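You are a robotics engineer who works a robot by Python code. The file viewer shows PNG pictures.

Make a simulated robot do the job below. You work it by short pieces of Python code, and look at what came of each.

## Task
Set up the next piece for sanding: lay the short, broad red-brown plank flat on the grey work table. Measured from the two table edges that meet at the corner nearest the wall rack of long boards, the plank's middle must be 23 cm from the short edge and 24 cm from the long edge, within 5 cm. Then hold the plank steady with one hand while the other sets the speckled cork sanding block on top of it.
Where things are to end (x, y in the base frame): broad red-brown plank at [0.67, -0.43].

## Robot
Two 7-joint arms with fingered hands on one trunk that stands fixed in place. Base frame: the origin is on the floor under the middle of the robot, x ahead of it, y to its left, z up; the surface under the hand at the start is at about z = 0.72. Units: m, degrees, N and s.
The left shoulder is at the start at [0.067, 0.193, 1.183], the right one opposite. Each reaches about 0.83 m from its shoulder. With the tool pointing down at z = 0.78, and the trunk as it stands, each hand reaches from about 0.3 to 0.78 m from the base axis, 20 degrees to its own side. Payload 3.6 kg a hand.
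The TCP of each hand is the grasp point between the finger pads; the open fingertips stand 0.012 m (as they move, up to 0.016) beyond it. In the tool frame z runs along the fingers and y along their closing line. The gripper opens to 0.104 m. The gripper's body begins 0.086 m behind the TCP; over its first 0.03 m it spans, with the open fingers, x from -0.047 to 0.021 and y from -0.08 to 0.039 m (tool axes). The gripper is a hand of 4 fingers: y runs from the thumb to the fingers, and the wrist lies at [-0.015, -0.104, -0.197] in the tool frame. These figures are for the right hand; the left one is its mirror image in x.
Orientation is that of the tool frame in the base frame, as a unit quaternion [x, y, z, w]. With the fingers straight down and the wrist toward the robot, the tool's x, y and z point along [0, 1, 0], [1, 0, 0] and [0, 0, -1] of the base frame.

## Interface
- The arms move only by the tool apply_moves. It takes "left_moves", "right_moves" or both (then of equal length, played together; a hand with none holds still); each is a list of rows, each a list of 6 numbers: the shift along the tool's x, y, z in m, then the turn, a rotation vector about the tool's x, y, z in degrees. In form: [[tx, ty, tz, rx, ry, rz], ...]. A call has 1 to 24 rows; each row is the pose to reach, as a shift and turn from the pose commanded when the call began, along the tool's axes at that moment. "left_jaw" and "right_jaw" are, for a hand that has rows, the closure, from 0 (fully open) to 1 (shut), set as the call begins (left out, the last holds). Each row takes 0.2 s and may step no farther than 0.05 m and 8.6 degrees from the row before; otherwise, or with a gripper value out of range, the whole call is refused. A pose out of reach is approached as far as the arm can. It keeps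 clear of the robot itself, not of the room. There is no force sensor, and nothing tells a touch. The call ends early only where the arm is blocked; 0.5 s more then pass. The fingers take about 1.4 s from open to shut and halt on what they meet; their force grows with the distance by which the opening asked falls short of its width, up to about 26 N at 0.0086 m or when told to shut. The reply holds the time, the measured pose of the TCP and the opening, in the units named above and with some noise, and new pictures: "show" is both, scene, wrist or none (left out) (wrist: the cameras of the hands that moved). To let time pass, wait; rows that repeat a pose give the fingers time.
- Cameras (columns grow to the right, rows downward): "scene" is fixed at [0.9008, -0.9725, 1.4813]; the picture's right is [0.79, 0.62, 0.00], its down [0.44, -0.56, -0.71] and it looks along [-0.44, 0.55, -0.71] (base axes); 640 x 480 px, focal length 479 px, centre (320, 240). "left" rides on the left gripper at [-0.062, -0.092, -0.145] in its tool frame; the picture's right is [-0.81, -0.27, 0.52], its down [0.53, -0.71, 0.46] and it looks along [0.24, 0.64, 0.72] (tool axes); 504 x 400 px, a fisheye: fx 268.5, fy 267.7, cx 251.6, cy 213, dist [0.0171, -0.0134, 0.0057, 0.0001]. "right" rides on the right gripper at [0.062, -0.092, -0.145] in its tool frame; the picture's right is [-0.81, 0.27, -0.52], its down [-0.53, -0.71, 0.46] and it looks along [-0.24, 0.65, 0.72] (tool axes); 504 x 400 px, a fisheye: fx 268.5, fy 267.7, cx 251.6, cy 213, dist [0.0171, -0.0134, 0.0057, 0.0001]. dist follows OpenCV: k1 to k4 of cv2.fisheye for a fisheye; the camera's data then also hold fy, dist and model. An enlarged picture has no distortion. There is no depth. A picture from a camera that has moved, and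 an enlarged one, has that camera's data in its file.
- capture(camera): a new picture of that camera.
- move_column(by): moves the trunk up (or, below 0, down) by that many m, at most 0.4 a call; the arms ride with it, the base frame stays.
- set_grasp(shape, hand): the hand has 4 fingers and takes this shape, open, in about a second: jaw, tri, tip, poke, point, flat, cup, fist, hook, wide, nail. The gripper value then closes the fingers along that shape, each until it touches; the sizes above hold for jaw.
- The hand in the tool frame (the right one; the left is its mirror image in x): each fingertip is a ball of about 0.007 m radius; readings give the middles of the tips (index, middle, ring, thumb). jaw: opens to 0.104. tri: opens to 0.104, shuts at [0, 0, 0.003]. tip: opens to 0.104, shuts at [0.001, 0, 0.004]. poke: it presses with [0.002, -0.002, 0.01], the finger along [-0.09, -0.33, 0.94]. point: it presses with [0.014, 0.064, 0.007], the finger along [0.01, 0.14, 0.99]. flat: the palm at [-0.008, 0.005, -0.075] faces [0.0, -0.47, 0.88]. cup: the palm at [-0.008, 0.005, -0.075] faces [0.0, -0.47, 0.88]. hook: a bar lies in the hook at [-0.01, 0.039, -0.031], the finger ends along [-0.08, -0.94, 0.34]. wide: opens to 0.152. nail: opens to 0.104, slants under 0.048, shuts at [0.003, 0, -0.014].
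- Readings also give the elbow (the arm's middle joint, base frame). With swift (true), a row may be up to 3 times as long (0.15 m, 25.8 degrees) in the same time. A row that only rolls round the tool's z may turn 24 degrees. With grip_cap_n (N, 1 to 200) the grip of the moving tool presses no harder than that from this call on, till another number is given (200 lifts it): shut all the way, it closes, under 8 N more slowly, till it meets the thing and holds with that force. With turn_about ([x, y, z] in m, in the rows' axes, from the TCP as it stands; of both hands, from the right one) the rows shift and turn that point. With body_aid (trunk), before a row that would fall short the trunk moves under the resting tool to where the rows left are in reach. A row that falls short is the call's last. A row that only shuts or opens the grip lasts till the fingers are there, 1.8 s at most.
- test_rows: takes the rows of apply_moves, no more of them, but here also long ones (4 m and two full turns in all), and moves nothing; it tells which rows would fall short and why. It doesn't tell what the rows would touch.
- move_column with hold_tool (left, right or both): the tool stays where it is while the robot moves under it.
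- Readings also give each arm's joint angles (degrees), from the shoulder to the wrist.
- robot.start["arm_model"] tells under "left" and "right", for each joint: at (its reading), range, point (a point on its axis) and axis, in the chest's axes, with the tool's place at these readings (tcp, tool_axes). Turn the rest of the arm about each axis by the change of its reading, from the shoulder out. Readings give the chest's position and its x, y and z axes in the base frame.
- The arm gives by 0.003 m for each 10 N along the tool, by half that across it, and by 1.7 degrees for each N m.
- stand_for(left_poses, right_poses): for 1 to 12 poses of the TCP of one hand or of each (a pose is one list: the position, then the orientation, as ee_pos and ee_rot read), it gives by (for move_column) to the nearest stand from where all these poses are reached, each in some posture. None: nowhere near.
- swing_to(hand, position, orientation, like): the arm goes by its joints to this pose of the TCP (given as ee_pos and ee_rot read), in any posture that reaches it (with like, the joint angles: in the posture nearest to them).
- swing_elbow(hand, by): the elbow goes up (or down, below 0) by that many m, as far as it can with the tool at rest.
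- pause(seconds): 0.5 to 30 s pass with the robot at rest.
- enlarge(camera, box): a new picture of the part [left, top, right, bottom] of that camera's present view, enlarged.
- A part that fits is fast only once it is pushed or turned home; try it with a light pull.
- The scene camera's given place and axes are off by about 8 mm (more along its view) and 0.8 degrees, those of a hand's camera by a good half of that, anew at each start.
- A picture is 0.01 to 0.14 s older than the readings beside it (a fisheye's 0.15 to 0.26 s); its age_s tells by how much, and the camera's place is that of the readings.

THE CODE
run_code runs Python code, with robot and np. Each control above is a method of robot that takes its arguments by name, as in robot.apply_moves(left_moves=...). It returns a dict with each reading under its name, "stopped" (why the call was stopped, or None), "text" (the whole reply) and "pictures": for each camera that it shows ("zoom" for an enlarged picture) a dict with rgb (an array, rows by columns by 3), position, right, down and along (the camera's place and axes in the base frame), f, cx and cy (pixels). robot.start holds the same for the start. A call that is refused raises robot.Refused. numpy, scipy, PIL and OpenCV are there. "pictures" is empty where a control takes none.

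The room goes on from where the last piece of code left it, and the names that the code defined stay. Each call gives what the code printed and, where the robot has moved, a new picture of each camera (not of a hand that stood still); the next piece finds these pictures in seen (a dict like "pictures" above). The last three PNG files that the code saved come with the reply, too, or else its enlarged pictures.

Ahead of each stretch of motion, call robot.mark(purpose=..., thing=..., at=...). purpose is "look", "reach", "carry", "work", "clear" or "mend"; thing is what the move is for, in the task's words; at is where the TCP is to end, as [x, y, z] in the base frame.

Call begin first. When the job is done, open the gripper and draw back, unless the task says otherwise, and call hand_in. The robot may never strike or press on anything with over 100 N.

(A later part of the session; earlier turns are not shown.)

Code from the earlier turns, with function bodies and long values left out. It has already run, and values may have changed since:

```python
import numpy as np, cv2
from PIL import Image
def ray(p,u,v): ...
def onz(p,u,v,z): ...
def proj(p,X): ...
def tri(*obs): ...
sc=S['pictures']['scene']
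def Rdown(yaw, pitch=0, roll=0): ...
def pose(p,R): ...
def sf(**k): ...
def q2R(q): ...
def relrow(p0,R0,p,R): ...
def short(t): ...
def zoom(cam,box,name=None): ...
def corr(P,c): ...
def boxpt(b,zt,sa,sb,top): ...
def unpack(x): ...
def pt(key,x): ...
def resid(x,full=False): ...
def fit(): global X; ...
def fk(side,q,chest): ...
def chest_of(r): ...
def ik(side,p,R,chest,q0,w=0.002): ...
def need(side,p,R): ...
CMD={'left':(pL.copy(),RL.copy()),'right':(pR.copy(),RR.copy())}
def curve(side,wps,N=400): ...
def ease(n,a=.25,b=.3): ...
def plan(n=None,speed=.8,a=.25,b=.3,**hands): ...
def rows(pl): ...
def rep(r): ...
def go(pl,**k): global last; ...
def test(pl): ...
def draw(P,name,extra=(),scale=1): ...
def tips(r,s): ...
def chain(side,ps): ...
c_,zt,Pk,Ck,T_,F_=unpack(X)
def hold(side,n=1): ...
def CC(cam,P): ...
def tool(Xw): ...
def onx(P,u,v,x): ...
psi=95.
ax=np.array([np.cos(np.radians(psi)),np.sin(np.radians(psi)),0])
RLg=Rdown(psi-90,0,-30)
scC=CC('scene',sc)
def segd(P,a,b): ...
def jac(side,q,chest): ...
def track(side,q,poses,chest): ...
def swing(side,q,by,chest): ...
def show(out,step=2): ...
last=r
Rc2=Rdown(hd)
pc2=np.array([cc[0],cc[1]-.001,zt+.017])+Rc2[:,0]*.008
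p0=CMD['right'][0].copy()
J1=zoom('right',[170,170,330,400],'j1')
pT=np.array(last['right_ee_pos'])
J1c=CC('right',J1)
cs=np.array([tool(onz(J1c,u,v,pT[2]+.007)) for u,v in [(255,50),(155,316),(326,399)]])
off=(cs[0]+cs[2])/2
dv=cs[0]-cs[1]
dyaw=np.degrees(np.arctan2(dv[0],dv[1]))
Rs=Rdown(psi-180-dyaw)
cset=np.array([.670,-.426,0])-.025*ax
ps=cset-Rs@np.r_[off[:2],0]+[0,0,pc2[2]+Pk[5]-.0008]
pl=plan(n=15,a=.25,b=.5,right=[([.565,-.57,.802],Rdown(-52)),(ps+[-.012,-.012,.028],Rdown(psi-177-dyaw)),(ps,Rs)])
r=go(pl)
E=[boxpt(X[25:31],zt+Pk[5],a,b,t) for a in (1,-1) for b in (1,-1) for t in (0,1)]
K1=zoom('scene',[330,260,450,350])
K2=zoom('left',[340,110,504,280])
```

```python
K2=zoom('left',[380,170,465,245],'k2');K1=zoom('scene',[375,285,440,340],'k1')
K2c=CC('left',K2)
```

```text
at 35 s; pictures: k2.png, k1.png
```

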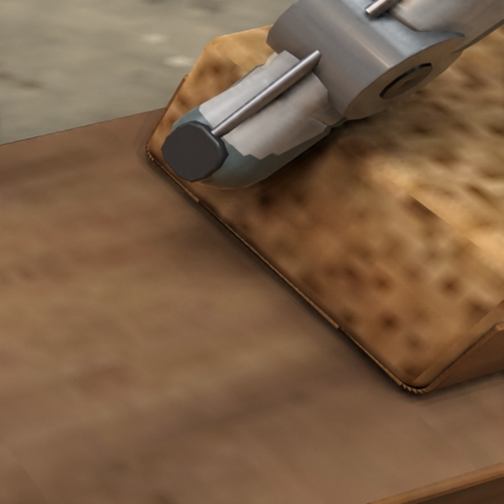

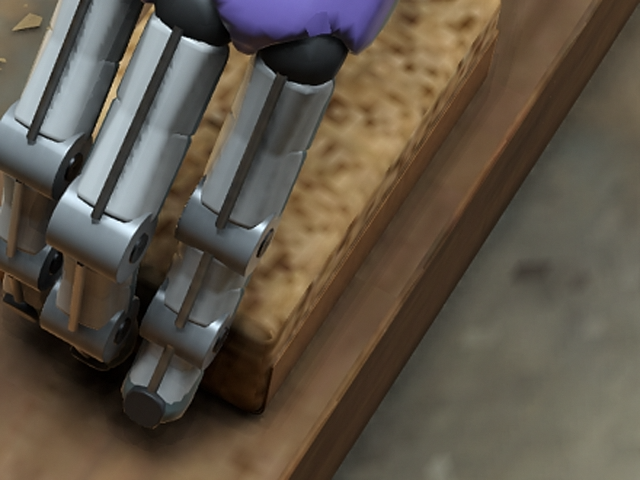

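```python
pe=np.array([.60,-.49,.89])
plw=plan(a=.3,b=.35,speed=.7,right=[(ps+[-.002,0,.055],Rs),(pe,Rdown(-60))])
pl={'right':[CMD['right']]*3+plw['right']}
show(track('right',last['right_joint angles'],pl['right'],chest_of(last)),3)
t=robot.test_rows(**rows(pl));print(t['text'])
if 'every row is in reach' in t['text']:
    robot.mark(purpose='clear',thing='speckled cork sanding block',at=[float(v) for v in pe])
    r=go(pl,right_jaw=.04);print(r['left_fingertips'])
```

```text
[-33. 147.  44.  48.  89. -78.  99.] 0.0 elb [ 0.376  -0.3459  1.0271] wr [ 0.6596 -0.351   0.9689] clear fore 0.200 upper 0.192 grey 0.343
[-32. 147.  44.  48.  89. -79.  98.] 0.0 elb [ 0.3749 -0.3458  1.032 ] wr [ 0.6595 -0.351   0.9795] clear fore 0.206 upper 0.196 grey 0.346
[-19. 142.  43.  57.  87. -83.  92.] 0.0 elb [ 0.3409 -0.3704  1.0802] wr [ 0.6296 -0.361   1.0619] clear fore 0.247 upper 0.224 grey 0.356
[ -5. 127.  41.  78.  80. -79.  82.] 0.0 elb [ 0.2667 -0.4321  1.093 ] wr [ 0.554  -0.3965  1.0864] clear fore 0.241 upper 0.222 grey 0.321
[ -2. 122.  40.  82.  78. -78.  78.] 0.0 elb [ 0.248  -0.4459  1.0879] wr [ 0.5349 -0.4071  1.0873] clear fore 0.231 upper 0.217 grey 0.309
every row is in reach
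right fingertips at the last pose, as now bent (base frame): [[0.635, -0.541, 0.889], [0.616, -0.543, 0.886], [0.603, -0.552, 0.89], [0.564, -0.431, 0.896]]
left [ 0.656  -0.2495  0.7461] err [0.0023 0.0022 0.0001] rot [ 0.1 -0.  -0.4] w 0.0948 q [121.3, -10.4, -88.1, 57.7, 47.0, -55.1, 95.2] elbow [0.4079, 0.108, 0.9258]
right [ 0.599  -0.491   0.8903] err [-0.001  -0.001   0.0003] rot [-0.2  0.3 -0. ] w 0.1456 q [-7.7, 119.0, 50.7, 82.4, 73.0, -82.2, 76.8] elbow [0.2473, -0.4553, 1.0709]
t 38.5 stopped None chest [0.0945, -0.0003, 0.9786]
[[-0.0072, 0.0447, 0.0049], [0.0099, 0.0453, 0.0049], [0.0272, 0.0458, 0.0014], [-0.0005, -0.0553, 0.0027]]
at 39 s; pictures: scene, right
```

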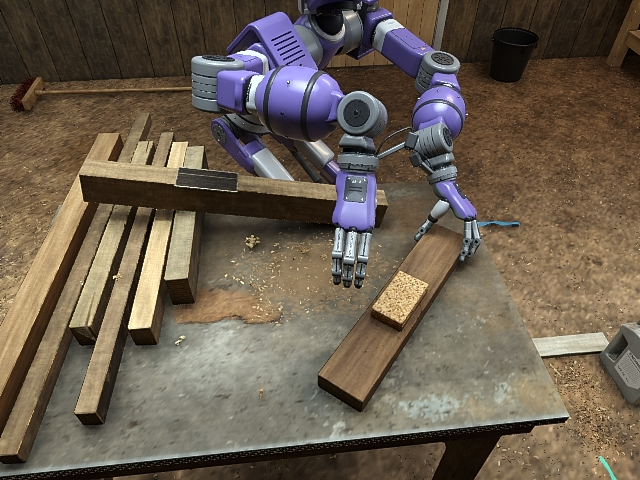

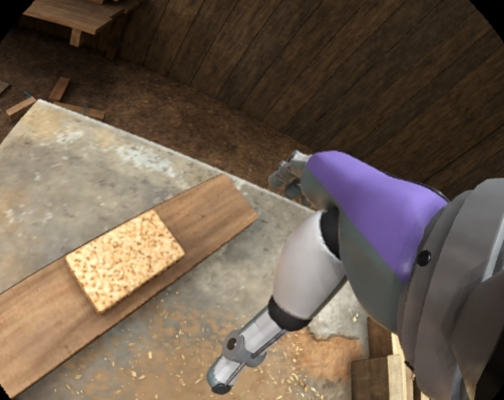

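```python
pl0=CMD['left'][0];pe=np.array([.60,-.11,.89])
plw=plan(a=.3,b=.35,speed=.7,left=[(pl0-RLg[:,2]*.065,RLg),(pe,RLg)])
pl={'left':[CMD['left']]*3+plw['left']}
t=robot.test_rows(**rows(pl));print(t['text'])
if 'every row is in reach' in t['text']:
    robot.mark(purpose='clear',thing='broad red-brown plank',at=[float(v) for v in pe])
    r=go(pl,left_jaw=.08)
M1=zoom('scene',[300,205,500,420],'m1')
```

```text
every row is in reach
left fingertips at the last pose, as now bent (base frame): [[0.647, -0.114, 0.888], [0.646, -0.099, 0.88], [0.645, -0.082, 0.875], [0.547, -0.116, 0.887]]
left [ 0.6023 -0.109   0.8881] err [ 0.0023  0.001  -0.0019] rot [-0.2 -0.  -0.1] w 0.1398 q [133.5, 18.7, -79.4, 98.4, 58.6, -72.4, 98.2] elbow [0.4123, 0.2659, 0.9935]
right [ 0.5991 -0.4909  0.8905] err [-0.0009 -0.0009  0.0005] rot [-0.2  0.3 -0. ] w 0.1456 q [-6.3, 119.8, 47.9, 82.3, 74.3, -81.0, 77.3] elbow [0.2491, -0.4532, 1.0773]
t 42.4 stopped None chest [0.0938, 0.0004, 0.9812]
at 42 s; pictures: scene, left, m1.png
```

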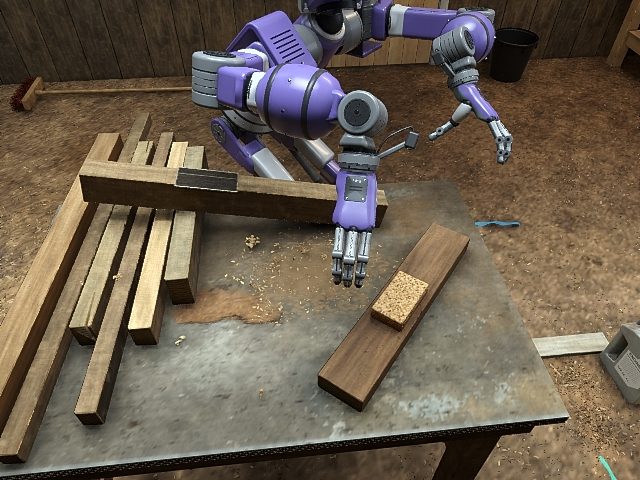

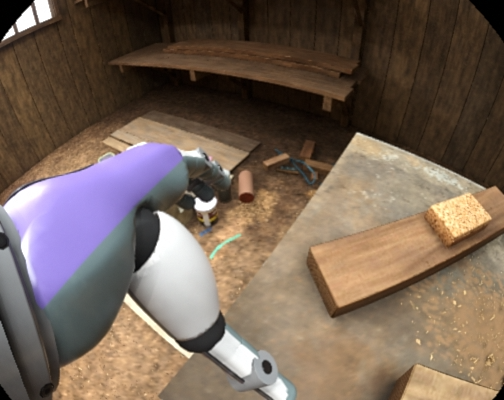

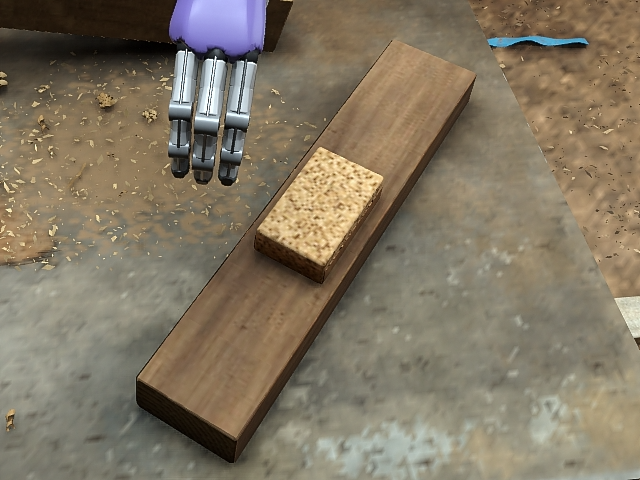

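```python
M1c=CC('scene',M1)
mid=np.mean([onz(M1c,u,v,zt+Pk[5]) for u,v in [(136,378),(237,441),(477,73),(394,39)]],0)
cor=onz(scC,569,416.5,zt);lg=onz(scC,0,474,zt)-cor;sh=onz(scC,453,180,zt)-cor
dist=lambda d:abs(d[0]*(mid-cor)[1]-d[1]*(mid-cor)[0])/np.linalg.norm(d)
print('middle',mid,'from short edge',dist(sh),'from long edge',dist(lg))
a=sc['rgb'].astype(int);b=seen['scene']['rgb'].astype(int)
Image.fromarray(np.clip(np.abs(a-b)*3,0,255).astype(np.uint8)).save('diff.png')
```

```text
middle [ 0.6711 -0.4259  0.7554] from short edge 0.22662101890427705 from long edge 0.24036269178119166
at 42 s; pictures: diff.png
```

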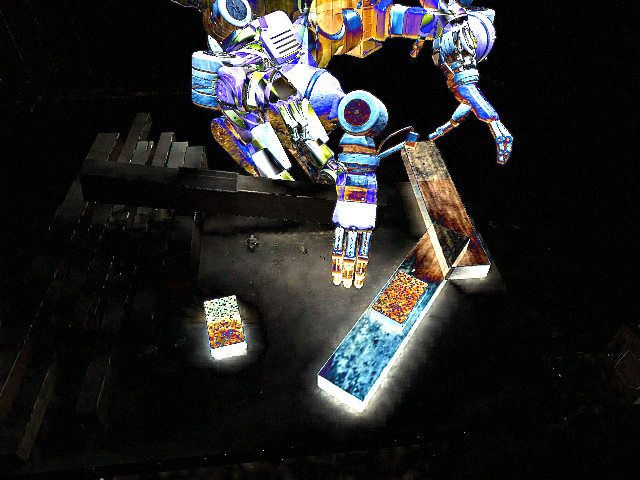

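Request:
hand_in()

```text
Handed in.
```

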